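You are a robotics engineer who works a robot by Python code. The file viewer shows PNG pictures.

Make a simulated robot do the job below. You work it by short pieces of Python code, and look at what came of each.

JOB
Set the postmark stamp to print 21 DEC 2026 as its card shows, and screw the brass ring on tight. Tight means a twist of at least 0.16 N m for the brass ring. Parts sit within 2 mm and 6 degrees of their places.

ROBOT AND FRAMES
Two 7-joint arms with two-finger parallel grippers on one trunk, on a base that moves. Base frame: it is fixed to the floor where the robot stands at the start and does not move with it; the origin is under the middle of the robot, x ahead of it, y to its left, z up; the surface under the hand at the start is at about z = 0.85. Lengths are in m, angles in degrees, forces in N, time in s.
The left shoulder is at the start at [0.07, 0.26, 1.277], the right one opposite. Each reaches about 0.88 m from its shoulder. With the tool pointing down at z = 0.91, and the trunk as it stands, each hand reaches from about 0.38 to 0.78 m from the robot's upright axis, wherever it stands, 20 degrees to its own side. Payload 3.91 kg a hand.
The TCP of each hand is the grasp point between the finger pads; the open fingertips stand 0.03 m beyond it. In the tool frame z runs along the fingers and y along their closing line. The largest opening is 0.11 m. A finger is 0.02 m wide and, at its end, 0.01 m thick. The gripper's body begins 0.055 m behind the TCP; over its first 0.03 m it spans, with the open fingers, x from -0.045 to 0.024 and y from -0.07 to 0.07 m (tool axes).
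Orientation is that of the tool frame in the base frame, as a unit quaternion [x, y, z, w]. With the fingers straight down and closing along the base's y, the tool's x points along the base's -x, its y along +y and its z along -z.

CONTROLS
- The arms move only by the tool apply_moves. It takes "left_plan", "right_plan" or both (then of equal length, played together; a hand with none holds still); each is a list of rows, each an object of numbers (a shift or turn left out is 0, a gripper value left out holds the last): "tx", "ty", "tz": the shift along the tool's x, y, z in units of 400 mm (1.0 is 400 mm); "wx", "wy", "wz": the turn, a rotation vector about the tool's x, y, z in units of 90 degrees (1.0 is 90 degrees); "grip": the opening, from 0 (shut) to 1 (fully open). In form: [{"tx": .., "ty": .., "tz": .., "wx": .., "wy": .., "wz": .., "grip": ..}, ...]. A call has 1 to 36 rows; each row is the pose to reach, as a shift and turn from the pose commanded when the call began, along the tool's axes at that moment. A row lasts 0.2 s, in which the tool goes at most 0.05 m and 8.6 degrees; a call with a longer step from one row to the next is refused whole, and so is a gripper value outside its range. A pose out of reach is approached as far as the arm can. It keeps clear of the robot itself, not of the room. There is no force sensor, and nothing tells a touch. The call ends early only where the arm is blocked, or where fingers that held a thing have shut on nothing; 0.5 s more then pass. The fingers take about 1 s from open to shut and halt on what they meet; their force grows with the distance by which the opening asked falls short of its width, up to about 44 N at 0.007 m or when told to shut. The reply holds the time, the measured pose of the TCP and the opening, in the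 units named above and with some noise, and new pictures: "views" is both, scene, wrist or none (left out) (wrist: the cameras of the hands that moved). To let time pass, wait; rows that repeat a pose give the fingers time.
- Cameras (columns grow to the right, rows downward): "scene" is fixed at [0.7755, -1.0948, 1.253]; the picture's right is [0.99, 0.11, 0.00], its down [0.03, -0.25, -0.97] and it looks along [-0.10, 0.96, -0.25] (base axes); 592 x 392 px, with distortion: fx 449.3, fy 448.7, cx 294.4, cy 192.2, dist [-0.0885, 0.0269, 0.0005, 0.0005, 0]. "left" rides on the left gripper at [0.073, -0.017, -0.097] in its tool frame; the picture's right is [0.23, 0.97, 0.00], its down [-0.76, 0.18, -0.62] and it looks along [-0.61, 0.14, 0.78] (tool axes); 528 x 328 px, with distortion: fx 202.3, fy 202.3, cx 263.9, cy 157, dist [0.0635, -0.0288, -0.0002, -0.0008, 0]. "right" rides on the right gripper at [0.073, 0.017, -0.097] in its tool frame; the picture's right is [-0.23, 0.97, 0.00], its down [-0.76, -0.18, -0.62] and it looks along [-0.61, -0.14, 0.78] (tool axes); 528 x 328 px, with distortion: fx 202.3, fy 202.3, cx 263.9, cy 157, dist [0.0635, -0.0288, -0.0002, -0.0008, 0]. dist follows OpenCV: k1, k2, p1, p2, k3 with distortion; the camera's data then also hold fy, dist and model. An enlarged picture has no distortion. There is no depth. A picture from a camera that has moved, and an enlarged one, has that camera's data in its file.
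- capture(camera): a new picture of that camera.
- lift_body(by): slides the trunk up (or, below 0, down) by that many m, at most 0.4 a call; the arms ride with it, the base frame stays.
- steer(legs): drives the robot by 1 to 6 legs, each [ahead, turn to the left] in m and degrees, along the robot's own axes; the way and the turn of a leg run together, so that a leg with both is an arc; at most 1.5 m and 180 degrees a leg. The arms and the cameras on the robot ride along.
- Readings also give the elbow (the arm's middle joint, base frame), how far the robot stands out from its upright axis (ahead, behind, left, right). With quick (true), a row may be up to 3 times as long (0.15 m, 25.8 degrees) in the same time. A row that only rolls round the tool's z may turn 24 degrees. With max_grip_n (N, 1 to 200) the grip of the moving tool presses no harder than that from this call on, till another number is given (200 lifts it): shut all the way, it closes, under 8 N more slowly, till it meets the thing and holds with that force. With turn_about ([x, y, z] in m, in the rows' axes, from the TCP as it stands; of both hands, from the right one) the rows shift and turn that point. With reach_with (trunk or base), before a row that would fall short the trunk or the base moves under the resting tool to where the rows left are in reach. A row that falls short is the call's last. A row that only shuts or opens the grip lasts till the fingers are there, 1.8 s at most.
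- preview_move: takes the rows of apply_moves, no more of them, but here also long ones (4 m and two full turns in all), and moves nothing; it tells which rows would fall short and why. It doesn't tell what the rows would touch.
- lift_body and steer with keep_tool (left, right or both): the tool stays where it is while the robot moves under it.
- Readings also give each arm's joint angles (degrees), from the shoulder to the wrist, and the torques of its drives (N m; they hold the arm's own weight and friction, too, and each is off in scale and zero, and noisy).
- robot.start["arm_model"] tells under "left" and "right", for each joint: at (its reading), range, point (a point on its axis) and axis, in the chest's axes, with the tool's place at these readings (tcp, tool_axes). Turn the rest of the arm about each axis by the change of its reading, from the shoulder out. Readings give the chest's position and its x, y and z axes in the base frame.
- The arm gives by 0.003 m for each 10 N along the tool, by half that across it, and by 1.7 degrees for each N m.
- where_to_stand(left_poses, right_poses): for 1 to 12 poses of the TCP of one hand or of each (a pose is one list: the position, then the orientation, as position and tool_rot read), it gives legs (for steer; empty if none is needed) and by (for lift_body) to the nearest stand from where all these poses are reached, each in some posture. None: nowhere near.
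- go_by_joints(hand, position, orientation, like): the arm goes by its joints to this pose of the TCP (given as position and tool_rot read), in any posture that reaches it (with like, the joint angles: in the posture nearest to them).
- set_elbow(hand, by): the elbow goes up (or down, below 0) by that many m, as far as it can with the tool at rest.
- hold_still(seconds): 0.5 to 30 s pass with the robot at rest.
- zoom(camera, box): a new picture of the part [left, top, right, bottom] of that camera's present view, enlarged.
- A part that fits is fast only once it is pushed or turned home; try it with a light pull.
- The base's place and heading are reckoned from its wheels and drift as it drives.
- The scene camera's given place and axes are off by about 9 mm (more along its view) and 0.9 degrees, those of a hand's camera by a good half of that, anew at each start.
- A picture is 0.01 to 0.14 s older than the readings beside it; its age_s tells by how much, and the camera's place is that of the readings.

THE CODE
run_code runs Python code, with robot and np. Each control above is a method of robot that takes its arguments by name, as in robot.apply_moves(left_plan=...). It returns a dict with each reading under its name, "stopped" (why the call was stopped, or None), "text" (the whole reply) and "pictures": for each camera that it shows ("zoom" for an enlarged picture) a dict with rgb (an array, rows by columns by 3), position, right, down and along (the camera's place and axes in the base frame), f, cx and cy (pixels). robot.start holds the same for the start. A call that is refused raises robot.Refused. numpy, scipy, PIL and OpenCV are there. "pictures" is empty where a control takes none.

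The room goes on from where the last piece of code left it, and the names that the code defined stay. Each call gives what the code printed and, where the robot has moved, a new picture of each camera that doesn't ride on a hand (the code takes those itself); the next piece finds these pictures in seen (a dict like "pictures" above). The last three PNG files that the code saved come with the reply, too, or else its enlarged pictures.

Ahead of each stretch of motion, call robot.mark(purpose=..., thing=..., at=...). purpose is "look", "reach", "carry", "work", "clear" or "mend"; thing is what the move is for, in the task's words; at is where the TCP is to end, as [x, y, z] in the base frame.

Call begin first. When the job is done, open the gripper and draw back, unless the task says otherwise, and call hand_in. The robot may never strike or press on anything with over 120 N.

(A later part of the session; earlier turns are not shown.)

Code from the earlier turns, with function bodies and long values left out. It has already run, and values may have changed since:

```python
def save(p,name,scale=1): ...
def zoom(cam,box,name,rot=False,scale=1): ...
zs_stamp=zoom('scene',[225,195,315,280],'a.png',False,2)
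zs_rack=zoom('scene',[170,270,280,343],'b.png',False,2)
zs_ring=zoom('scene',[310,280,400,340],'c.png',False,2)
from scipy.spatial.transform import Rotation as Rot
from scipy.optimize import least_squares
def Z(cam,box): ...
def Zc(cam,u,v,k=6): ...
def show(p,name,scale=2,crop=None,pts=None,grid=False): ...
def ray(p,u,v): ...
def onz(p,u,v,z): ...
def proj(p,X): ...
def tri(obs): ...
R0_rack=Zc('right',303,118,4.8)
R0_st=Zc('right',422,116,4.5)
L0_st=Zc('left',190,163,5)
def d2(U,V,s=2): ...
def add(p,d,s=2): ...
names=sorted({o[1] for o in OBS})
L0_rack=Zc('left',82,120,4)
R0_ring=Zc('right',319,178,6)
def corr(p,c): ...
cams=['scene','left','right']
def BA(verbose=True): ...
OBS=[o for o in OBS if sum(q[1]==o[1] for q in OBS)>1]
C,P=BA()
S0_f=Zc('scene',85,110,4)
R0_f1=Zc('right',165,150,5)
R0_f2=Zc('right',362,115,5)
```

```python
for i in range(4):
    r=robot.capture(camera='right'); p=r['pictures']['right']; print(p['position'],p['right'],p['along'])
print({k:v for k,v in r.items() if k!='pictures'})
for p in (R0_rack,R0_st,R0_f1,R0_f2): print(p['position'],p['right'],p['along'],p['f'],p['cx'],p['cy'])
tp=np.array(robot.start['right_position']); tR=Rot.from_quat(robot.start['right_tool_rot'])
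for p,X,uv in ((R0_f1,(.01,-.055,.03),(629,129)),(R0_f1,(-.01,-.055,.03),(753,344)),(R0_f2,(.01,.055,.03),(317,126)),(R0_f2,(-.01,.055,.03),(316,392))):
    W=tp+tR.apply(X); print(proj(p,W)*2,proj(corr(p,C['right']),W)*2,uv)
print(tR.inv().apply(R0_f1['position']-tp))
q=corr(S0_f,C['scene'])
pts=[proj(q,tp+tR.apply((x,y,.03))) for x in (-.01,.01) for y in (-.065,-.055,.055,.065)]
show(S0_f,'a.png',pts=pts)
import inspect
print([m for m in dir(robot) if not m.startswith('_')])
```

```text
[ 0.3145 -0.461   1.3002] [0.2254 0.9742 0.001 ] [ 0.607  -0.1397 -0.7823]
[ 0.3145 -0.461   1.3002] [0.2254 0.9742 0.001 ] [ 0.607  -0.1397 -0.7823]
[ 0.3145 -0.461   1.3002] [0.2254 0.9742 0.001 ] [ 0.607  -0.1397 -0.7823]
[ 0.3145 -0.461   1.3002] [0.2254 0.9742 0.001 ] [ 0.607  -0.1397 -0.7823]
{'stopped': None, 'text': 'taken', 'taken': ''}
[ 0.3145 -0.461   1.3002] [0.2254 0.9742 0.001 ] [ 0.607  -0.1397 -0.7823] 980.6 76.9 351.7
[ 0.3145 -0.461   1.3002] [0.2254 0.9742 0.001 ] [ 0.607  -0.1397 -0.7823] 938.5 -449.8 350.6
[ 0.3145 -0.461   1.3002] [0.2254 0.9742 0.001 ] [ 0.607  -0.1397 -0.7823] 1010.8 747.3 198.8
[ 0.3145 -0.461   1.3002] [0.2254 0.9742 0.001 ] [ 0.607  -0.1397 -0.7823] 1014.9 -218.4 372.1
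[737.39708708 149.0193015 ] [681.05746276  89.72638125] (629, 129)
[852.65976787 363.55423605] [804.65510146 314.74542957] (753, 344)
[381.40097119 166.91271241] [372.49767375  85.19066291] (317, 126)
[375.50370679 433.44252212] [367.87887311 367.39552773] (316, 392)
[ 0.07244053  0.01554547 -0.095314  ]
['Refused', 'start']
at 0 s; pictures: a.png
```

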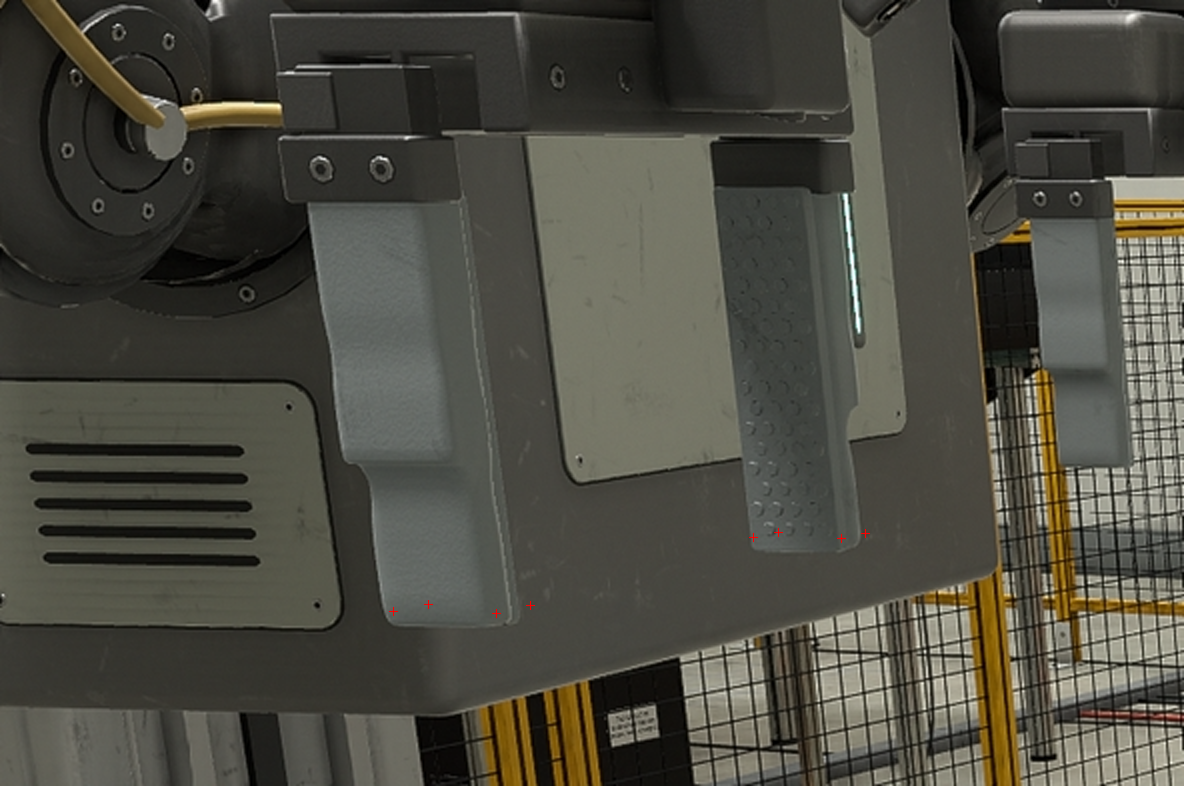

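```python
RD=Rot.from_quat([0,1,0,0])
CMD={'left':[np.array([0.3116,-0.0549,1.195]),RD,1.0],'right':[np.array([0.3867,-0.4764,1.205]),RD,1.0]}
LOG=[]; LAST={'r':robot.start}
def rows_for(hand,poses):
    p0,R0,g0=CMD[hand]; rows=[]
    for p,R,g in poses:
        t=R0.inv().apply(np.array(p)-p0)/.4; w=(R0.inv()*R).as_rotvec()/(np.pi/2)
        row=dict(tx=t[0],ty=t[1],tz=t[2],wx=w[0],wy=w[1],wz=w[2])
        if g is not None: row['grip']=g
        rows.append({k:float(v) for k,v in row.items()})
    return rows
def play(hand,poses,preview=False,**kw):
    rows=rows_for(hand,poses)
    if preview:
        r=robot.preview_move(**{hand+'_plan':rows}); print(r['text']); return r
    r=robot.apply_moves(**{hand+'_plan':rows},**kw)
    gs=[g for _,_,g in poses if g is not None]
    CMD[hand]=[np.array(poses[-1][0],float),poses[-1][1],gs[-1] if gs else CMD[hand][2]]
    LAST['r']=r; LOG.append((hand,list(CMD[hand]),{k:v for k,v in r.items() if k!='pictures'}))
    report(hand); return r
def report(hand='right'):
    r=LAST['r']; p=np.array(r[hand+'_position']); R=Rot.from_quat(r[hand+'_tool_rot'])
    print('t',r['t'],'stopped',r['stopped'],'pos',p,'err mm',((p-CMD[hand][0])*1e3).round(1),'rot err',np.degrees((R*CMD[hand][1].inv()).as_rotvec()).round(2),'gap',r[hand+'_finger_gap'])
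    print('  q',r[hand+'_joint angles'],'tau',r[hand+'_joint torques'],'chest',r['chest position'])
pl,Rl,_=CMD['left']; piv=pl+Rl.apply([0,0,-.19]); poses=[]
for a in (5,11,17,21):
    R=Rl*Rot.from_euler('y',-a,degrees=True); poses.append((piv+R.apply([0,0,.19]),R,None))
play('left',poses,preview=True)
robot.mark(purpose='look',thing='card',at=[float(v) for v in poses[-1][0]])
r=play('left',poses,views='wrist'); print(r['text'])
p=r['pictures']['left']; save(p,'a.png',2)
print(Rot.from_quat(r['left_tool_rot']).inv().apply(p['position']-np.array(r['left_position'])))
p=zoom('left',[205,95,345,200],'b.png',True,2)
```

```text
every row is in reach
t 1.4 stopped None pos [ 0.3813 -0.0542  1.2073] err mm [ 1.6  0.7 -0.3] rot err [0.09 0.27 0.13] gap 0.1099
  q [141.1, -10.1, -100.8, 115.9, -62.0, 19.8, -141.8] tau [14.21, 6.88, 4.66, -2.85, -0.5, -0.44, 0.03] chest [0.0005, -0.0004, 1.2758]
t: 1.4
left_position: [0.3813, -0.0542, 1.2073]
left_tool_rot: [-0.001, 0.984, 0.001, 0.18]
left_finger_gap: 0.1099
left_joint angles: [141.1, -10.1, -100.8, 115.9, -62.0, 19.8, -141.8]
left_joint torques: [14.21, 6.88, 4.66, -2.85, -0.5, -0.44, 0.03]
left_elbow: [0.3047, 0.1668, 1.5576]
right_position: [0.3874, -0.4767, 1.2047]
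right_tool_rot: [0.001, 1.0, 0.001, 0.001]
right_finger_gap: 0.11
right_joint angles: [-13.1, 128.4, 17.4, 117.9, -71.1, 32.7, 133.9]
right_joint torques: [9.75, 9.26, 7.65, -4.44, -0.06, -0.11, 0.4]
right_elbow: [0.1538, -0.5527, 1.5054]
left joints allow a turn about the tool's z of: [30.0, -310.0]
trunk travel left (down, up): [-0.787, 0.153]
robot x, y, heading: [-0.0001, 0.0002, 0.2]
stands out: [0.441, 0.284, 0.326, 0.635]
chest position: [0.0005, -0.0004, 1.2758]
chest axes: [[1.0, 0.0, -0.0003], [0.0, 1.0, 0.0002], [0.0003, -0.0002, 1.0]]
[ 0.07400128 -0.01835224 -0.09839886]
at 1 s; pictures: scene, a.png, b.png
```

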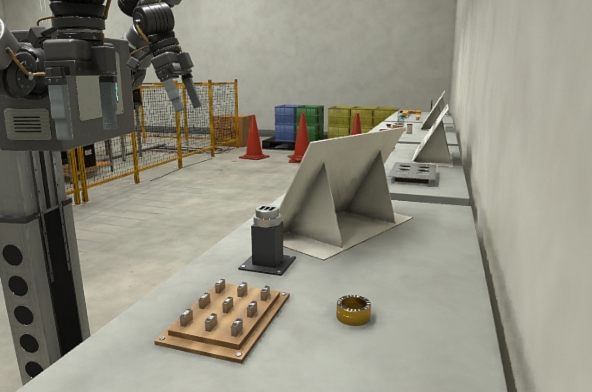

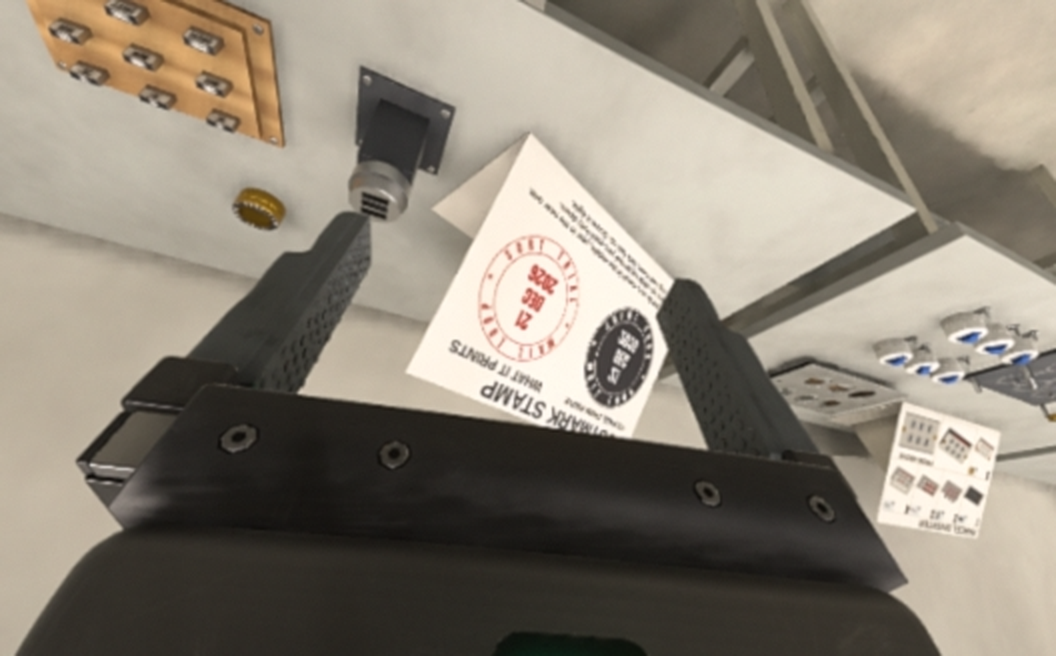

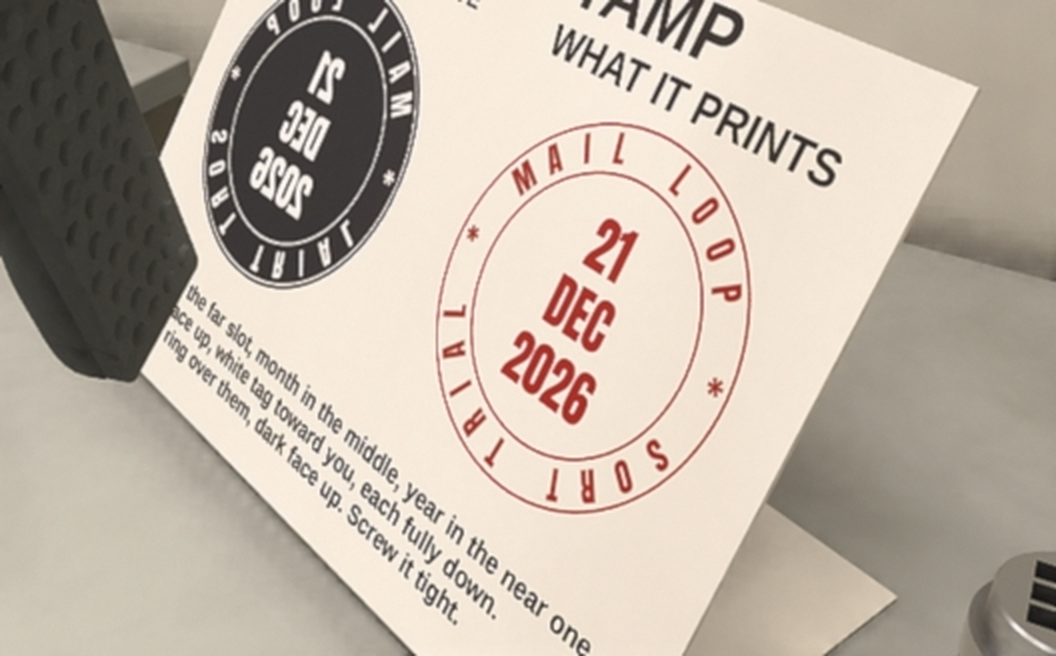

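```python
POSES={}
def setpose(name,hand,rs):
    ps=np.mean([r[hand+'_position'] for r in rs],0); R=Rot.from_quat([r[hand+'_tool_rot'] for r in rs]).mean()
    POSES[name]=(ps,R)
setpose('R0','right',[robot.start,LAST['r']]); setpose('L0','left',[robot.start]); setpose('L1','left',[LAST['r']])
for p in (R0_rack,R0_st,R0_f1,R0_f2,R0_ring): p['pose']='R0'
for p in (L0_st,L0_rack): p['pose']='L0'
L1_a=Zc('left',165,78,3.6); L1_b=Zc('left',235,130,2.3); L1_a['pose']=L1_b['pose']='L1'
S_card=Zc('scene',335,190,2.7)
show(L1_a,'a.png');show(L1_b,'b.png');show(S_card,'c.png')
```

```text
at 1 s; pictures: a.png, b.png, c.png
```

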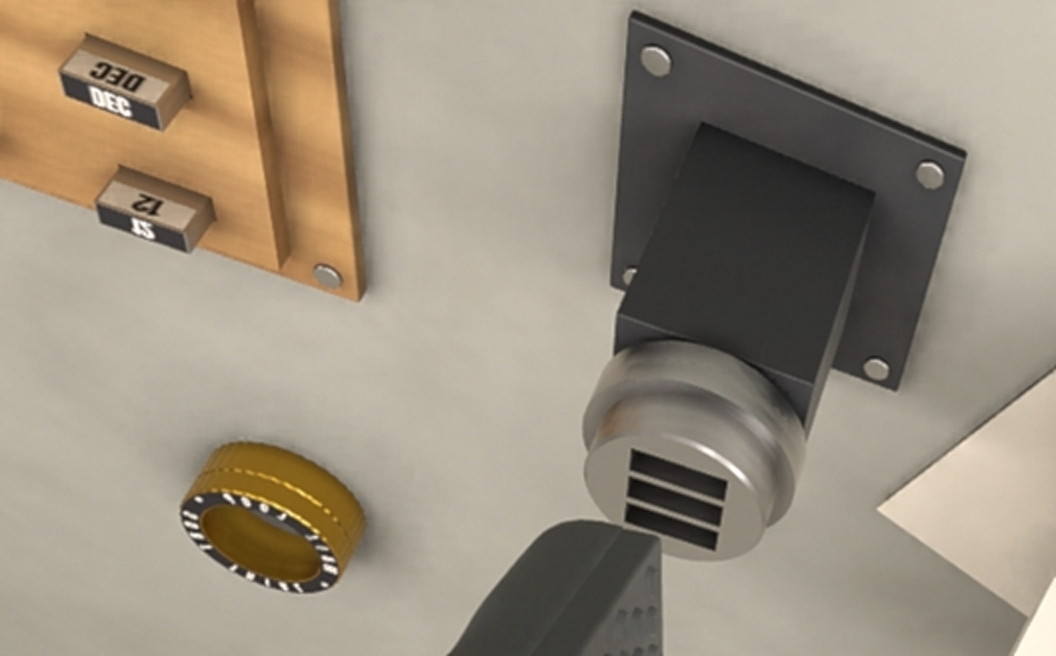

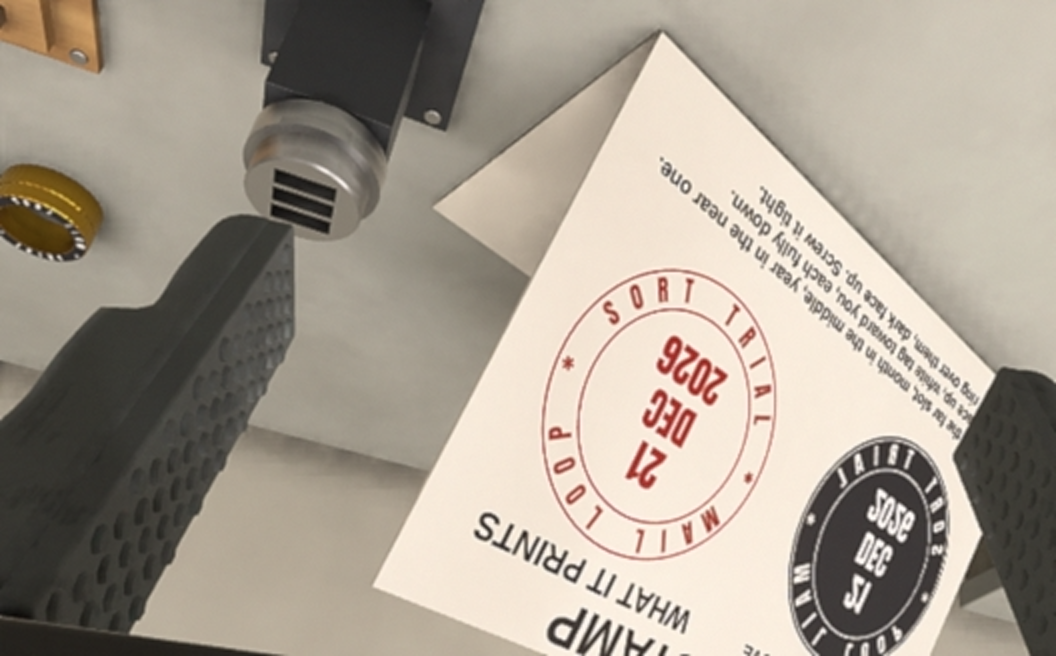

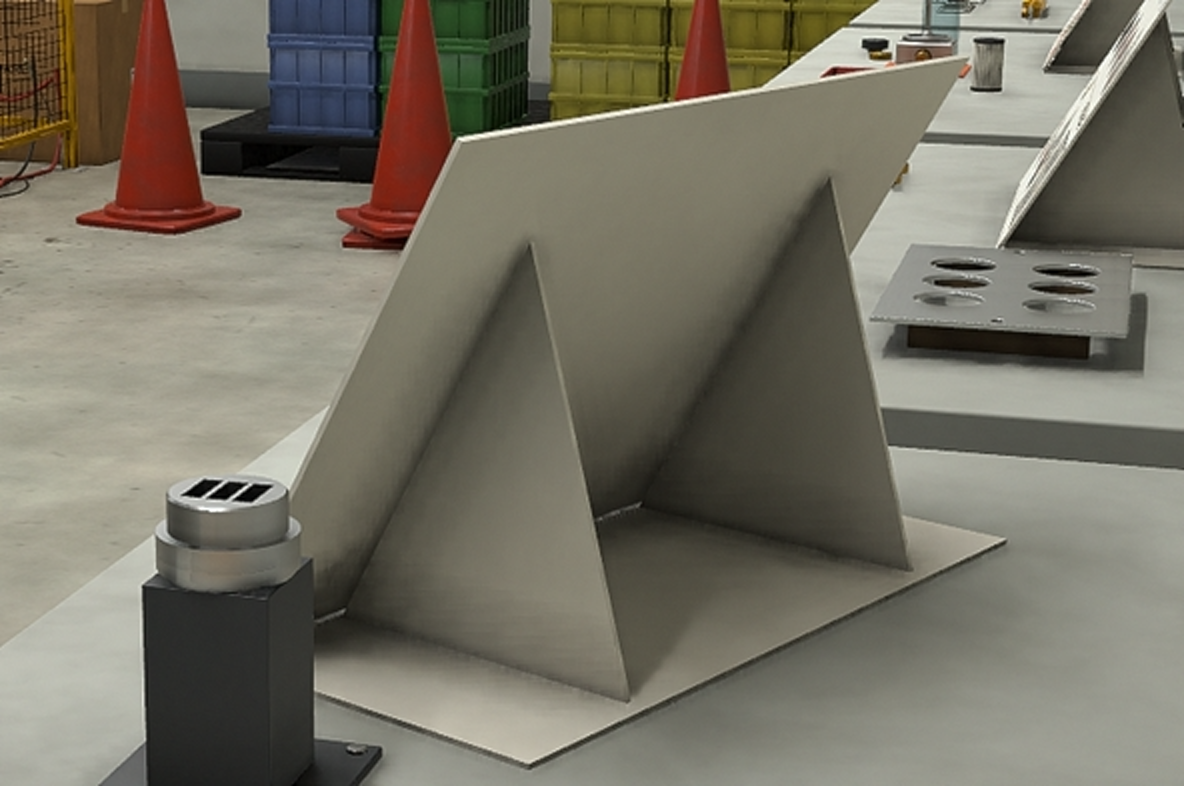

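```python
add(L1_a,dict(sNR=(632,448),sNL=(728,483),sFR=(624,521),sFL=(715,551),cNR=(618,313),cNL=(813,384),bNR=(655,61),bNL=(931,175),bFL=(877,370),rFL=(327,277),star1=(198,501),star2=(325,584),DEC=(111,100)))
add(L1_a,{'12':(143,227)})
add(L1_b,dict(cardT=(373,586),cardB=(433,207)))
add(S_card,dict(cardT=(457,139),cardB=(529,765)))
TOBS=[(R0_f1,(1,-.055),*d2(629,129)),(R0_f1,(-1,-.055),*d2(753,344)),(R0_f2,(1,.055),*d2(317,126)),(R0_f2,(-1,.055),*d2(316,392))]
def ortho(M):
    U,_,Vt=np.linalg.svd(M); return U@Vt
NOM={}
for h,p,pn,t in (('right',R0_rack,'R0',[.073,.017,-.097]),('left',L0_st,'L0',[.073,-.017,-.097])):
    M=ortho(np.stack([p['right'],p['down'],p['along']],1)); NOM[h]=(np.array(t),RD.inv().as_matrix()@M)
NOM['scene']=(np.array(zs_rack['position']),ortho(np.stack([zs_rack['right'],zs_rack['down'],zs_rack['along']],1)))
def ext(cam,c):
    t,M=NOM[cam]; return t+M@c[:3],M@Rot.from_rotvec(c[3:6]).as_matrix()
def mk(p,t,M):
    return dict(position=t,right=M[:,0],down=M[:,1],along=M[:,2],f=p['f'],cx=p['cx'],cy=p['cy'],rgb=p['rgb'])
def toolpose(name,D=None):
    tp,tR=POSES[name]
    D=DP if D is None else D
    if name in D: return tp+D[name][:3],Rot.from_rotvec(D[name][3:])*tR
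    return tp,tR
def W(p,Cc=None,D=None):
    Cc=C if Cc is None else Cc
    t,M=ext(p['cam'],Cc[p['cam']])
    if p['cam']!='scene':
        tp,tR=toolpose(p['pose'],D); t=tp+tR.apply(t); M=tR.as_matrix()@M
    return mk(p,t,M)
def T(p,Cc=None):
    Cc=C if Cc is None else Cc
    return mk(p,*ext(p['cam'],Cc[p['cam']]))
DP={}; SOBS=[]
def BA(verbose=True):
    global C,P,DP,FW
    names=sorted({o[1] for o in OBS}); names=[n for n in names if sum(o[1]==n for o in OBS)>1]
    obs=[o for o in OBS if o[1] in names]
    pn=sorted({o[0]['pose'] for o in obs if 'pose' in o[0]}|{o[1] for o in SOBS})
    X0=np.array([tri([(W(p),u,v) for p,k,u,v in obs if k==n])[0] for n in names])
    def un(x): return dict(zip(cams,x[:18].reshape(3,6))),dict(zip(pn,x[19:19+6*len(pn)].reshape(-1,6))),dict(zip(names,x[19+6*len(pn):].reshape(-1,3))),x[18]
    def res(x):
        Cc,D,Pp,fw=un(x); out=[];cache={}
        for p,k,u,v in obs:
            if id(p) not in cache: cache[id(p)]=W(p,Cc,D)
            out+=list((proj(cache[id(p)],Pp[k])-[u,v])/0.5)
        for p,(sx,y),u,v in TOBS: out+=list((proj(T(p,Cc),[sx*fw,y,.03])-[u,v])/2.)
        for p,pose,(sx,y),u,v in SOBS:
            tp,tR=toolpose(pose,D); out+=list((proj(W(p,Cc),tp+tR.apply([sx*fw,y,.03]))-[u,v])/1.5)
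        out.append((fw-.01)/.0005)
        for c in cams:
            s=1 if c=='scene' else .55
            out+=list(Cc[c][:3]/(np.array([.005,.005,.008])*s))+list(Cc[c][3:]/np.radians(.55*s))
        for k in pn: out+=list(D[k][:3]/.0004)+list(D[k][3:]/np.radians(.1))
        for grp in (['2026','2027','2025','FEB','NOV','DEC','27','21','12'],['sNR','sNL','sFR','sFL'],['bNR','bNL','bFR','bFL']):
            zs=np.array([Pp[g][2] for g in grp]); out+=list((zs-zs.mean())/.0001)
        return np.array(out)
    x0=np.r_[np.concatenate([C[c] for c in cams]),.01,np.zeros(6*len(pn)),X0.ravel()]
    s=least_squares(res,x0,x_scale=1e-3)
    C,DP,P,FW=un(s.x)
    if verbose:
        n=2*len(obs)
        print('rms',np.sqrt(np.mean(s.fun[:n]**2))*.5,'max',np.abs(s.fun[:n]).max()*.5,'finger res',(s.fun[n:n+2*len(TOBS)+2*len(SOBS)]*2).round(1),'fw',FW)
        for c in cams: print(c,(C[c][:3]*1e3).round(1),np.degrees(C[c][3:]).round(2),ext(c,C[c])[0].round(4))
        for k in pn: print(k,(DP[k][:3]*1e3).round(2),np.degrees(DP[k][3:]).round(2))
        print({n:P[n].round(4).tolist() for n in names})
BA()
ring=(P['star1']+P['star2'])/2; stamp=np.mean([P[k] for k in ('sNR','sNL','sFR','sFL')],0)
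print(ring,stamp,np.linalg.norm((P['cardT']-stamp)[:2]))
def YAW(a): return Rot.from_euler('z',a,degrees=True)*RD
q=list(YAW(-11).as_quat())
ps=[list(P['21']+[0,0,.02])+q,list(P['2026']+[0,0,.02])+q,list(stamp+[0,0,.03])+q,list(stamp+[0,0,.1])+q,list(ring+[0,0,.01])+q]
ps=[[float(v) for v in p] for p in ps]
print(robot.where_to_stand(right_poses=ps[:4])['text'])
print(robot.where_to_stand(right_poses=ps)['text'])
E=Z('right',[100,0,500,249]);E['pose']='R0';show(E,'a.png')
E2=Z('left',[0,0,400,249]);E2['pose']='L1';
```

```text
rms 0.23353252036318992 max 1.0426710423485872 finger res [ 0.3 -0.4  0.  -0.8 -0.4 -0.4  0.3  1. ] fw 0.009605981433348733
scene [-3.2  1.2 -0.5] [-0.14 -0.75 -0.17] [ 0.7724 -1.0959  1.2519]
left [ 1.2 -4.6 -3.3] [-0.14 -0.13  0.31] [ 0.0788 -0.0171 -0.0967]
right [4.7 0.9 6.7] [ 0.03 -0.08  0.03] [ 0.0672  0.0205 -0.0924]
L0 [ 0.04 -0.13 -0.13] [ 0.14 -0.01  0.01]
L1 [-0.16  0.13  0.04] [-0.1  -0.02 -0.09]
R0 [0.14 0.   0.1 ] [-0.03  0.01  0.  ]
{'12': [0.6311, -0.3726, 0.8821], '2025': [0.5425, -0.3554, 0.8822], '2026': [0.5193, -0.4738, 0.8822], '2027': [0.531, -0.4145, 0.8821], '21': [0.6196, -0.4317, 0.8821], '27': [0.6081, -0.4911, 0.8822], 'DEC': [0.5868, -0.3641, 0.8822], 'FEB': [0.5638, -0.4825, 0.8822], 'NOV': [0.5753, -0.4233, 0.8822], 'bFL': [0.65, -0.1501, 0.8528], 'bFR': [0.6342, -0.2316, 0.8529], 'bNL': [0.569, -0.1342, 0.8528], 'bNR': [0.5533, -0.2153, 0.8529], 'cNL': [0.5802, -0.1513, 0.9414], 'cNR': [0.5703, -0.2036, 0.9412], 'cardB': [0.7239, -0.1502, 0.8485], 'cardT': [0.6888, -0.1254, 1.1122], 'rFR': [0.6203, -0.5354, 0.856], 'rNR': [0.4908, -0.5102, 0.8557], 'sFL': [0.619, -0.1727, 0.9758], 'sFR': [0.6144, -0.1982, 0.9757], 'sNL': [0.5889, -0.167, 0.9758], 'sNR': [0.5841, -0.1923, 0.9758], 'star1': [0.7686, -0.4085, 0.8744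], 'star2': [0.8085, -0.3735, 0.8743]}
[ 0.78858448 -0.39103817  0.87435686] [ 0.60159318 -0.18255995  0.97579235] 0.10427829673413287
legs: [[0.0, 15.0]]
by: 0.0
legs: [[0.225, 0.0]]
by: -0.1
at 1 s; pictures: scene, a.png
```

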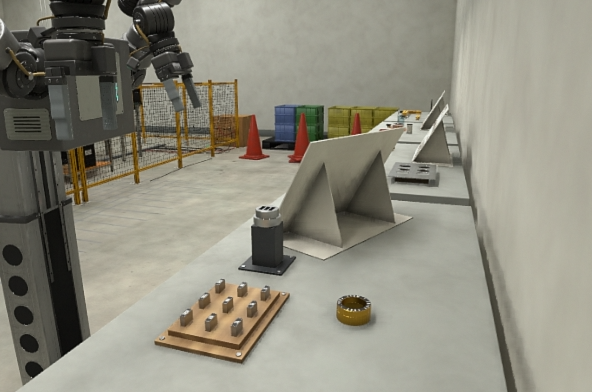

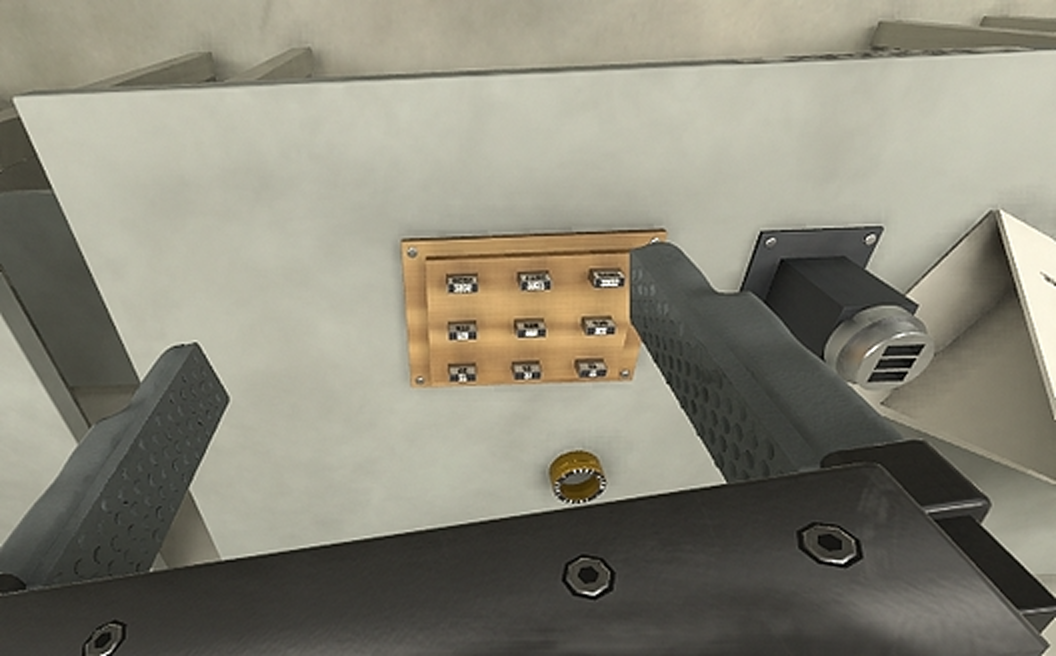

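```python
print('edge',onz(W(E),*d2(15,97),.847),onz(W(E),*d2(1050,50),.847))
AM=robot.start['arm_model']
def fk(h,q,allp=False):
    m=AM[h]; R=np.eye(3); t=np.zeros(3); pts=[];axs=[]
    for i in range(7):
        a=np.array(m['axis'][i]);a/=np.linalg.norm(a); p=np.array(m['point'][i])
        pts.append(R@p+t);axs.append(R@a)
        Ri=Rot.from_rotvec(a*np.radians(q[i]-m['at'][i])).as_matrix()
        t=t+R@(p-Ri@p); R=R@Ri
    tcp=R@np.array(m['tcp'])+t; Rt=R@ortho(np.array(m['tool_axes']).T)
    return (tcp,Rt,np.array(pts),np.array(axs)) if allp else (tcp,Rt)
r=LAST['r']; print(fk('left',r['left_joint angles'])[0]+r['chest position'],r['left_position'])
def ik(h,p,R,q0):
    lo,hi=np.array(AM[h]['range']).T; q0=np.clip(q0,lo+2.1,hi-2.1)
    def f(q):
        t,M=fk(h,q); return np.r_[(t-p)*1000,np.degrees(Rot.from_matrix(M@R.T).as_rotvec())*5,(q-q0)*.01]
    s=least_squares(f,q0,bounds=(lo+2,hi-2),max_nfev=60); return s.x,np.linalg.norm(s.fun[:6])
tg={'21':P['21']+[0,0,.02],'2026':P['2026']+[0,0,.02],'st':stamp+[0,0,.03],'sthi':stamp+[0,0,.09],'ring':ring+[0,0,.012]}
for (d,a,dz) in [(0,0,0),(.225,0,-.1),(.1,30,0),(.1,30,-.05),(.13,25,0),(.13,25,-.06),(.15,20,0),(.15,20,-.06)]:
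    th=np.radians(a); b=np.array([d*np.sin(th)/th,d*(1-np.cos(th))/th,1.277+dz]) if a else np.array([d,0,1.277+dz])
    Rb=Rot.from_euler('z',a,degrees=True)
    print((d,a,dz),'left hand',(b+Rb.apply([.381,-.054,-.07])).round(2))
    for k,p in tg.items():
        qq,e=ik('right',Rb.inv().apply(p-b),(Rb.inv()*YAW(-11)).as_matrix(),np.array(AM['right']['at']))
        print('   ',k,qq.round(0),round(e,1))
S0_g=Zc('scene',100,65,3); show(S0_g,'a.png')
S0_b=Z('scene',[0,150,365,392]); show(S0_b,'b.png')
```

```text
edge [ 0.31486089 -0.76214305  0.847     ] [ 0.45442282 -0.04433423  0.847     ]
[ 0.38077783 -0.05475062  1.20717666] [0.3813, -0.0542, 1.2073]
(0, 0, 0) left hand [ 0.38 -0.05  1.21]
    21 [-64. 145.  16.  89. -25.  18. 155.] 81.3
    2026 [-64. 145.   5.  95. -19.  15. 155.] 23.7
    st [-64. 145.  51. 105. -49.  12. 170.] 112.2
    sthi [-64. 145.  60. 103. -59.  15. 170.] 95.3
    ring [-64. 145.  23.  82. -24.  18. 154.] 206.7
(0.225, 0, -0.1) left hand [ 0.61 -0.05  1.11]
    21 [-47. 126.  21. 124. -51.   3. 158.] 0.0
    2026 [-23. 106.   5. 137. -66.  -3. 151.] 0.0
    st [-64. 145.  73. 118. -77.  27. 170.] 111.1
    sthi [-57. 145.  77. 117. -82.  35. 170.] 104.6
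    ring [-64. 145.  31.  92. -45.  20. 155.] 6.9
(0.1, 30, 0) left hand [0.45 0.17 1.21]
    21 [-12. 109. -49. 106. -27.   5. 143.] 0.0
    2026 [ -9. 114. -76. 114.  -4.  -0. 137.] 0.0
    st [-64.  99.  57. 127. -78.   2. 170.] 52.5
    sthi [-36. 102.  38. 127. -82.  13. 170.] 59.4
    ring [-64. 120.  -4.  75. -20.  26. 153.] 6.4
(0.1, 30, -0.05) left hand [0.45 0.17 1.16]
    21 [ -2. 114. -53. 109. -31.   8. 143.] 0.0
    2026 [  6. 121. -81. 118. -14.   3. 135.] 0.0
    st [-41. 101.  42. 127. -82.  11. 170.] 58.6
    sthi [-20. 108.  27. 127. -82.  22. 170.] 60.3
    ring [-57. 112.  11.  75. -46.  23. 138.] 0.0
(0.13, 25, 0) left hand [0.49 0.14 1.21]
    21 [-15. 107. -38. 109. -34.   1. 142.] 0.0
    2026 [-10. 114. -68. 118. -10.  -4. 135.] 0.0
    st [-64. 104.  54. 129. -72.   2. 170.] 65.3
    sthi [-54. 105.  57. 128. -82.  14. 170.] 72.5
    ring [-64. 125.  -3.  81. -20.  22. 155.] 9.4
(0.13, 25, -0.06) left hand [0.49 0.14 1.15]
    21 [ -3. 114. -44. 114. -38.   5. 143.] 0.0
    2026 [  6. 121. -73. 122. -20.   1. 135.] 0.0
    st [-54. 105.  57. 128. -82.  14. 170.] 72.5
    sthi [-31. 112.  41. 127. -82.  25. 170.] 73.4
    ring [-57. 116.  14.  81. -47.  20. 141.] 0.0
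(0.15, 20, 0) left hand [0.52 0.11 1.21]
    21 [-21. 102. -20. 111. -48.  -3. 141.] 0.0
    2026 [-12. 113. -58. 120. -18.  -7. 136.] 0.0
    st [-42. 145. -14. 139.  -6.  -9. 170.] 71.9
    sthi [-64. 111.  67. 127. -81.  14. 170.] 82.1
    ring [-64. 131.  -2.  86. -18.  20. 158.] 18.5
(0.15, 20, -0.06) left hand [0.52 0.11 1.15]
    21 [ -8. 109. -29. 116. -48.   2. 144.] 0.0
    2026 [  2. 120. -63. 125. -25.  -2. 136.] 0.0
    st [-64. 111.  67. 127. -81.  14. 170.] 82.1
    sthi [-44. 116.  55. 126. -82.  26. 170.] 83.1
    ring [-61. 122.  18.  83. -45.  20. 145.] 0.0
at 1 s; pictures: a.png, b.png
```

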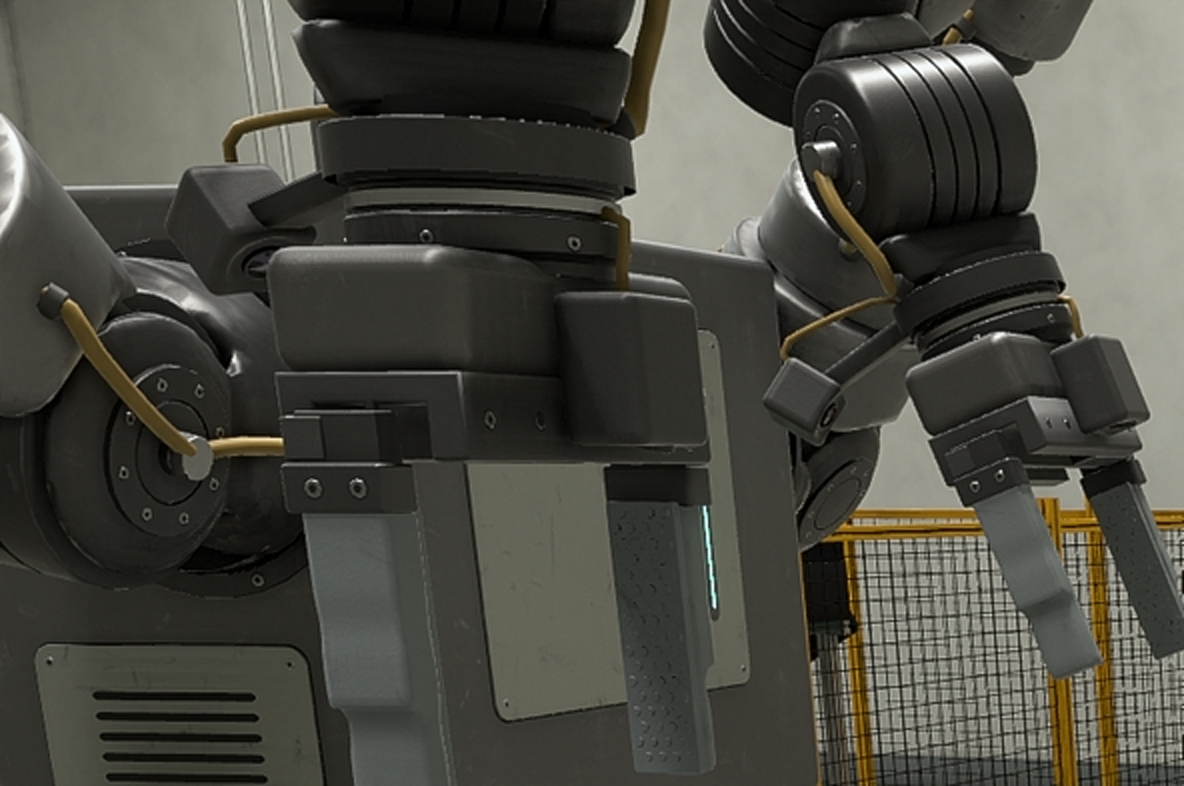

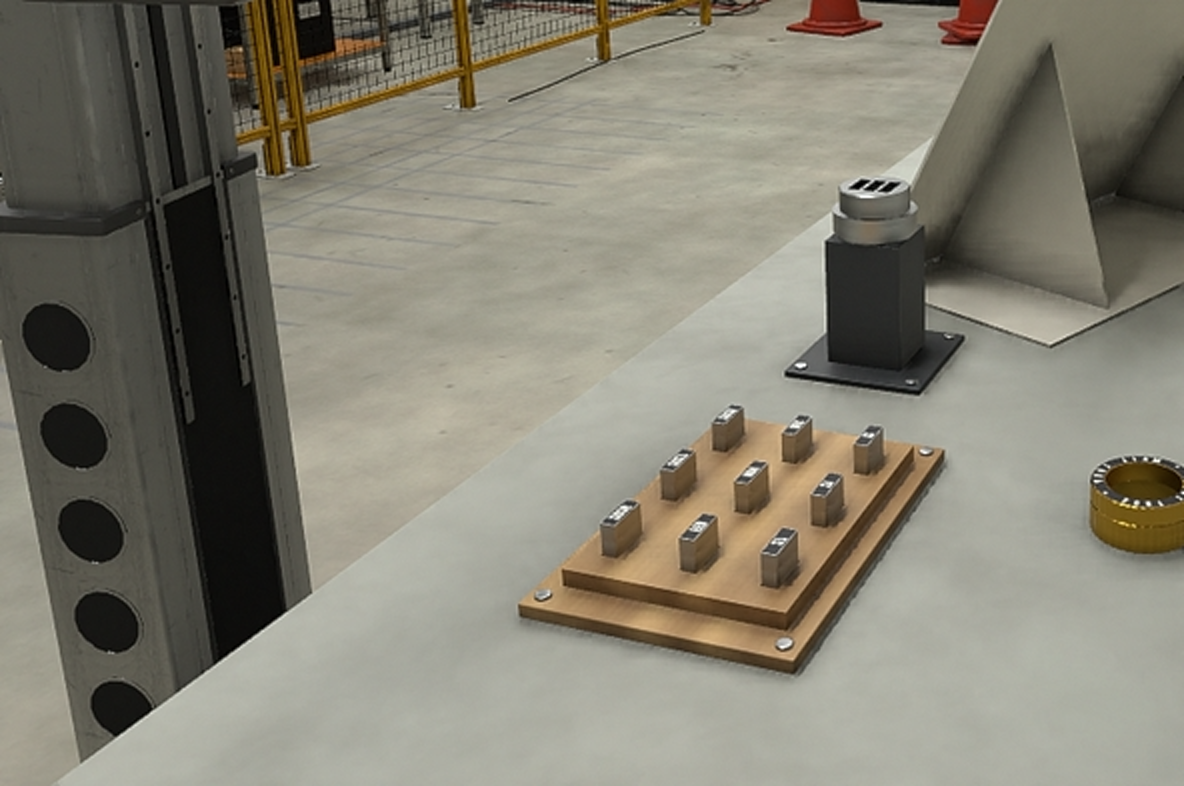

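```python
def stand(d,a,dz):
    th=np.radians(a); b=np.array([d*np.sin(th)/th,d*(1-np.cos(th))/th,dz]) if a else np.array([d,0,dz])
    return b,Rot.from_euler('z',a,degrees=True)
up=lambda z:np.array([0,0,z])
seq=[(P['21']+up(.08),169),(P['21']+up(.02),169),(stamp+up(.08),169),(stamp+up(.03),169),(P['2026']+up(.02),169),(stamp+up(.08),169),(ring+up(.012),185),(stamp+up(.08),185),(stamp+up(.02),185),(stamp+up(.02),100),(stamp+up(.02),25),(stamp+up(.02),5)]
for st in [(.12,20,-.05),(.13,25,-.05),(.15,20,0),(.15,20,-.06),(.17,15,0),(.17,15,-.06),(.15,15,-.1),(.18,20,0),(.16,25,0),(.14,30,0)]:
    b,Rb=stand(*st); print('==',st,'left',(b+Rb.apply([.381,-.054,1.207])).round(2),'right',(b+Rb.apply(CMD['right'][0])).round(2))
    q=np.array(AM['right']['at'])
    out=[]
    for i,(p,y) in enumerate(seq):
        q,e=ik('right',Rb.inv().apply(p-b)-up(1.277),(Rb.inv()*YAW(y)).as_matrix(),np.r_[-25,110,0,110,-45,10,150-y])
        if i in (1,2,4,6,8): out.append(f'{q.round(0).astype(int).tolist()} {e:.0f}')
    print('  ',' | '.join(out))
    try: play('right',[(Rb.inv().apply(p-b),Rb.inv()*YAW(y),None) for p,y in seq],preview=True)
    except robot.Refused as e: print('refused',e)
```

```text
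== (0.12, 20, -0.05) left [0.49 0.1  1.16] right [ 0.64 -0.29  1.15]
   [-23, 111, -17, 111, -45, 5, -35] 0 | [-31, 142, 20, 134, -44, 15, 15] 0 | [-11, 120, -53, 122, -21, 0, -40] 0 | [-64, 132, 6, 78, -28, 28, -43] 0 | [-42, 141, 19, 134, -42, 5, -1] 0
right hand would fall short: row 12 (row 12: joint 2, 7 at its end (1 is at the shoulder); short by 0.0 m and 6.0 degrees; the last pose is in reach with the trunk moved by 0.15 m; with reach_with the robot looks for a place from which the rows are in reach)
== (0.13, 25, -0.05) left [0.49 0.14 1.16] right [ 0.68 -0.24  1.16]
   [-13, 116, -42, 113, -30, 5, -35] 0 | [-23, 135, 12, 140, -47, 13, 16] 0 | [-9, 122, -70, 122, -8, 0, -44] 0 | [-56, 121, 3, 82, -35, 23, -48] 0 | [-35, 134, 12, 140, -45, 2, -1] 0
right hand would fall short: row 12 (row 12: joint 2, 7 at its end (1 is at the shoulder); short by 0.002 m and 4.0 degrees; another posture of the arm reaches the last pose; with reach_with the robot looks for a place from which the rows are in reach)
== (0.15, 20, 0) left [0.52 0.11 1.21] right [ 0.67 -0.29  1.2 ]
   [-28, 106, -20, 111, -40, -2, -37] 0 | [-38, 141, 18, 140, -41, 3, 18] 0 | [-20, 115, -55, 120, -12, -7, -43] 0 | [-64, 131, -2, 86, -18, 20, -38] 18 | [-50, 141, 18, 138, -39, -7, 1] 0
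right hand would fall short: row 7, 12 (row 7: joint 1 at its end (1 is at the shoulder); short by 0.01 m and 1.0 degrees; another posture of the arm reaches the last pose; with reach_with the robot looks for a place from which the rows are in reach)
== (0.15, 20, -0.06) left [0.52 0.11 1.15] right [ 0.67 -0.29  1.14]
   [-16, 114, -29, 116, -39, 4, -34] 0 | [-26, 141, 18, 140, -44, 15, 18] 0 | [-8, 122, -61, 125, -17, -2, -43] 0 | [-58, 127, 7, 85, -35, 23, -46] 0 | [-38, 141, 18, 140, -41, 3, 2] 0
right hand would fall short: row 12 (row 12: joint 2, 7 at its end (1 is at the shoulder); short by 0.002 m and 8.0 degrees; another posture of the arm reaches the last pose; with reach_with the robot looks for a place from which the rows are in reach)
== (0.17, 15, 0) left [0.55 0.07 1.21] right [ 0.66 -0.34  1.2 ]
   [-44, 109, -2, 113, -41, -4, -35] 0 | [-43, 145, 27, 140, -43, 3, 22] 0 | [-21, 113, -44, 123, -22, -9, -43] 0 | [-64, 138, -1, 90, -15, 18, -35] 28 | [-55, 145, 28, 138, -42, -6, 4] 0
right hand would fall short: row 7, 12 (row 7: joint 1 at its end (1 is at the shoulder); short by 0.022 m and 1.0 degrees; the last pose is in reach with the trunk moved by -0.05 m; with reach_with the robot looks for a place from which the rows are in reach)
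== (0.17, 15, -0.06) left [0.55 0.07 1.15] right [ 0.66 -0.34  1.14]
   [-25, 111, -12, 118, -48, 1, -33] 0 | [-32, 145, 28, 140, -44, 15, 22] 0 | [-9, 120, -50, 128, -25, -4, -41] 0 | [-61, 132, 11, 87, -34, 22, -43] 0 | [-43, 145, 27, 140, -43, 3, 6] 0
right hand would fall short: row 12 (row 12: joint 2, 7 at its end (1 is at the shoulder); short by 0.002 m and 13.0 degrees; another posture of the arm reaches the last pose; with reach_with the robot looks for a place from which the rows are in reach)
== (0.15, 15, -0.1) left [0.53 0.07 1.11] right [ 0.65 -0.34  1.1 ]
   [-22, 115, -10, 117, -51, 7, -32] 0 | [-27, 145, 29, 135, -47, 24, 18] 0 | [-4, 124, -47, 128, -32, 2, -39] 0 | [-57, 135, 11, 84, -37, 27, -44] 0 | [-37, 145, 28, 137, -45, 13, 3] 0
right hand would fall short: row 12 (row 12: joint 2, 7 at its end (1 is at the shoulder); short by 0.002 m and 11.0 degrees; the last pose is in reach with the trunk moved by -0.2 m; with reach_with the robot looks for a place from which the rows are in reach)
== (0.18, 20, 0) left [0.55 0.11 1.21] right [ 0.7  -0.28  1.2 ]
   [-24, 109, -31, 116, -32, -4, -37] 0 | [-36, 145, 11, 142, -34, 3, 17] 16 | [-20, 115, -62, 123, -6, -9, -46] 0 | [-64, 129, -2, 89, -19, 17, -39] 4 | [-49, 145, 11, 142, -32, -11, 1] 5
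right hand would fall short: row 3, 5, 6, 8, 9, 12 (row 3: joint 2, 4 at its end (1 is at the shoulder); short by 0.044 m and 0.0 degrees; another posture of the arm reaches the last pose; with reach_with the robot looks for a place from which the rows are in reach)
== (0.16, 25, 0) left [0.52 0.15 1.21] right [ 0.71 -0.23  1.2 ]
   [-21, 112, -45, 113, -22, -1, -37] 0 | [-31, 145, -3, 142, -27, 2, 13] 13 | [-21, 116, -71, 120, 3, -6, -46] 0 | [-63, 118, 5, 84, -30, 17, -48] 0 | [-44, 145, -3, 142, -22, -11, -4] 2
right hand would fall short: row 3, 6, 8, 12 (row 3: joint 2, 4 at its end (1 is at the shoulder); short by 0.032 m and 0.0 degrees; another posture of the arm reaches the last pose; with reach_with the robot looks for a place from which the rows are in reach)
== (0.14, 30, 0) left [0.49 0.18 1.21] right [ 0.71 -0.18  1.2 ]
   [-19, 114, -56, 111, -12, 2, -36] 0 | [-26, 145, -16, 142, -22, 1, 9] 9 | [-22, 115, -79, 117, 12, -3, -45] 0 | [-58, 112, 0, 81, -32, 19, -51] 0 | [-37, 125, 3, 142, -44, -10, -4] 0
every row is in reach
at 1 s; pictures: scene
```

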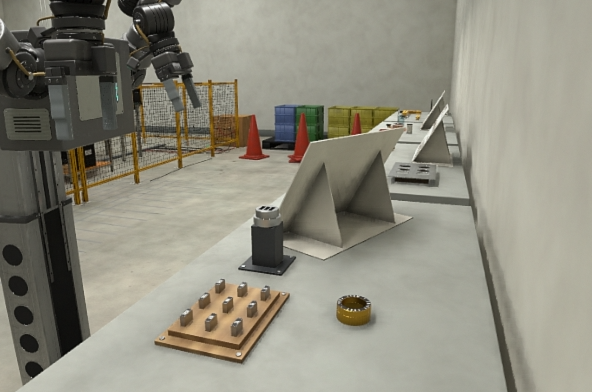

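```python
b,Rb=stand(.12,20,-.08)
r=play('right',[(Rb.inv().apply(p-b),Rb.inv()*YAW(y),None) for p,y in seq[:-1]],preview=True)
assert 'every row' in r['text']
fl=lambda v:[float(x) for x in v]
robot.mark(purpose='reach',thing='day type 21',at=fl(b+Rb.apply(CMD['right'][0])))
r1=robot.steer(legs=[[.12,20]]); print(r1['text'])
assert r1['stopped'] is None
r2=robot.lift_body(by=-.08); print(r2['text']); LAST['r']=r2
p=robot.capture(camera='right')['pictures']['right']; save(p,'a.png',2)
p=robot.capture(camera='left')['pictures']['left']; save(p,'b.png',2)
```

```text
every row is in reach
t: 3.6
left_position: [0.4934, 0.0986, 1.2082]
left_tool_rot: [-0.172, 0.968, 0.033, 0.18]
left_finger_gap: 0.1099
left_joint angles: [141.2, -10.3, -100.8, 116.0, -62.2, 19.7, -141.7]
left_joint torques: [13.45, 7.95, 4.36, -3.42, -0.51, -0.37, 0.04]
left_elbow: [0.345, 0.2787, 1.5581]
right_position: [0.6442, -0.2957, 1.2046]
right_tool_rot: [-0.175, 0.985, 0.002, 0.0]
right_finger_gap: 0.11
right_joint angles: [-13.0, 128.4, 17.3, 117.9, -71.2, 32.7, 133.9]
right_joint torques: [9.72, 9.3, 7.36, -4.52, -0.07, -0.13, 0.36]
right_elbow: [0.4503, -0.4441, 1.5054]
trunk travel left (down, up): [-0.787, 0.153]
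robot x, y, heading: [0.1151, 0.0194, 20.2]
stands out: [0.44, 0.284, 0.325, 0.636]
chest position: [0.1176, 0.0189, 1.2772]
chest axes: [[0.9392, 0.3432, 0.0009], [-0.3432, 0.9392, 0.0007], [-0.0006, -0.001, 1.0]]
t: 5.2
left_position: [0.4928, 0.0989, 1.1293]
left_tool_rot: [-0.172, 0.968, 0.032, 0.18]
left_finger_gap: 0.1099
left_joint angles: [141.3, -10.3, -100.8, 115.9, -62.1, 19.7, -141.7]
left_joint torques: [13.3, 6.94, 4.33, -2.81, -0.5, -0.42, 0.06]
left_elbow: [0.3499, 0.2782, 1.4805]
right_position: [0.6438, -0.2958, 1.1237]
right_tool_rot: [-0.175, 0.985, 0.001, 0.001]
right_finger_gap: 0.11
right_joint angles: [-13.0, 128.4, 17.3, 117.7, -71.2, 32.8, 133.7]
right_joint torques: [9.15, 9.15, 7.19, -4.17, -0.01, -0.16, 0.37]
right_elbow: [0.4482, -0.4429, 1.4249]
trunk travel left (down, up): [-0.707, 0.233]
robot x, y, heading: [0.115, 0.0194, 20.2]
stands out: [0.441, 0.284, 0.326, 0.635]
chest position: [0.1162, 0.0202, 1.1968]
chest axes: [[0.9392, 0.3433, 0.0002], [-0.3433, 0.9392, 0.0], [-0.0002, -0.0001, 1.0]]
at 5 s; pictures: scene, a.png, b.png
```

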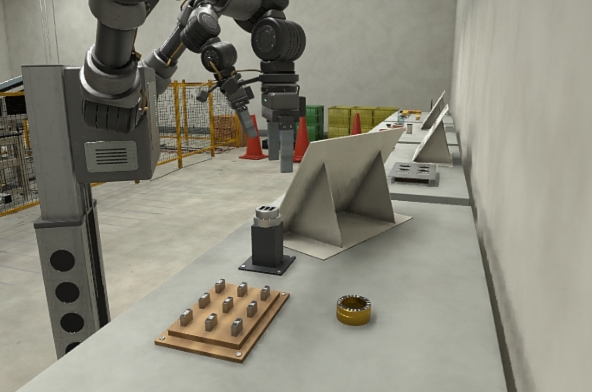

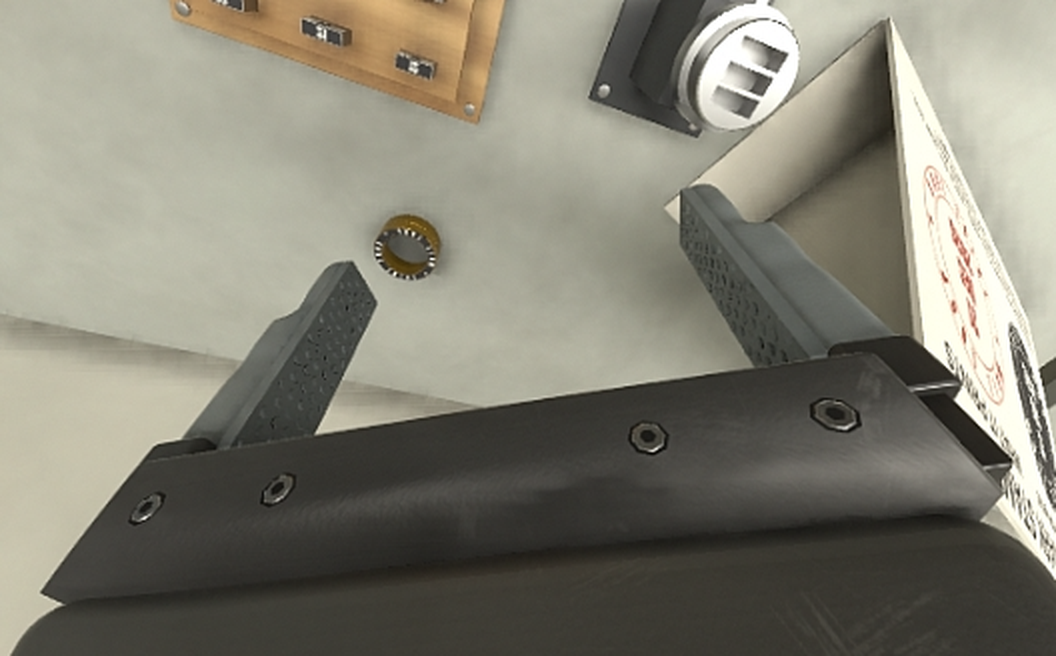

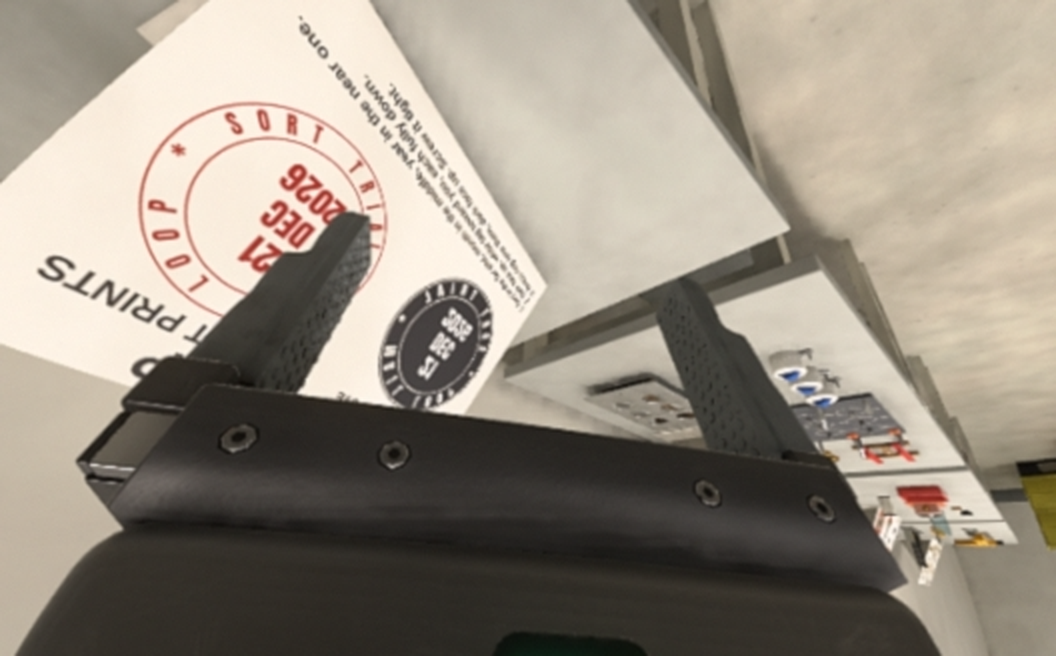

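```python
setpose('R1','right',[r2])
def ZP(pose,u,v,k=6):
    p=Zc('right',u,v,k); p['pose']=pose; return p
p=zoom('left',[190,85,300,170],'a.png',True,2)
R1_st=ZP('R1',352,36,4.4); R1_b=ZP('R1',180,72,2.2); R1_ring=ZP('R1',203,123,6)
show(R1_st,'b.png'); show(R1_b,'c.png')
S1_f=Zc('scene',283,145,6)
```

```text
at 5 s; pictures: a.png, b.png, c.png
```

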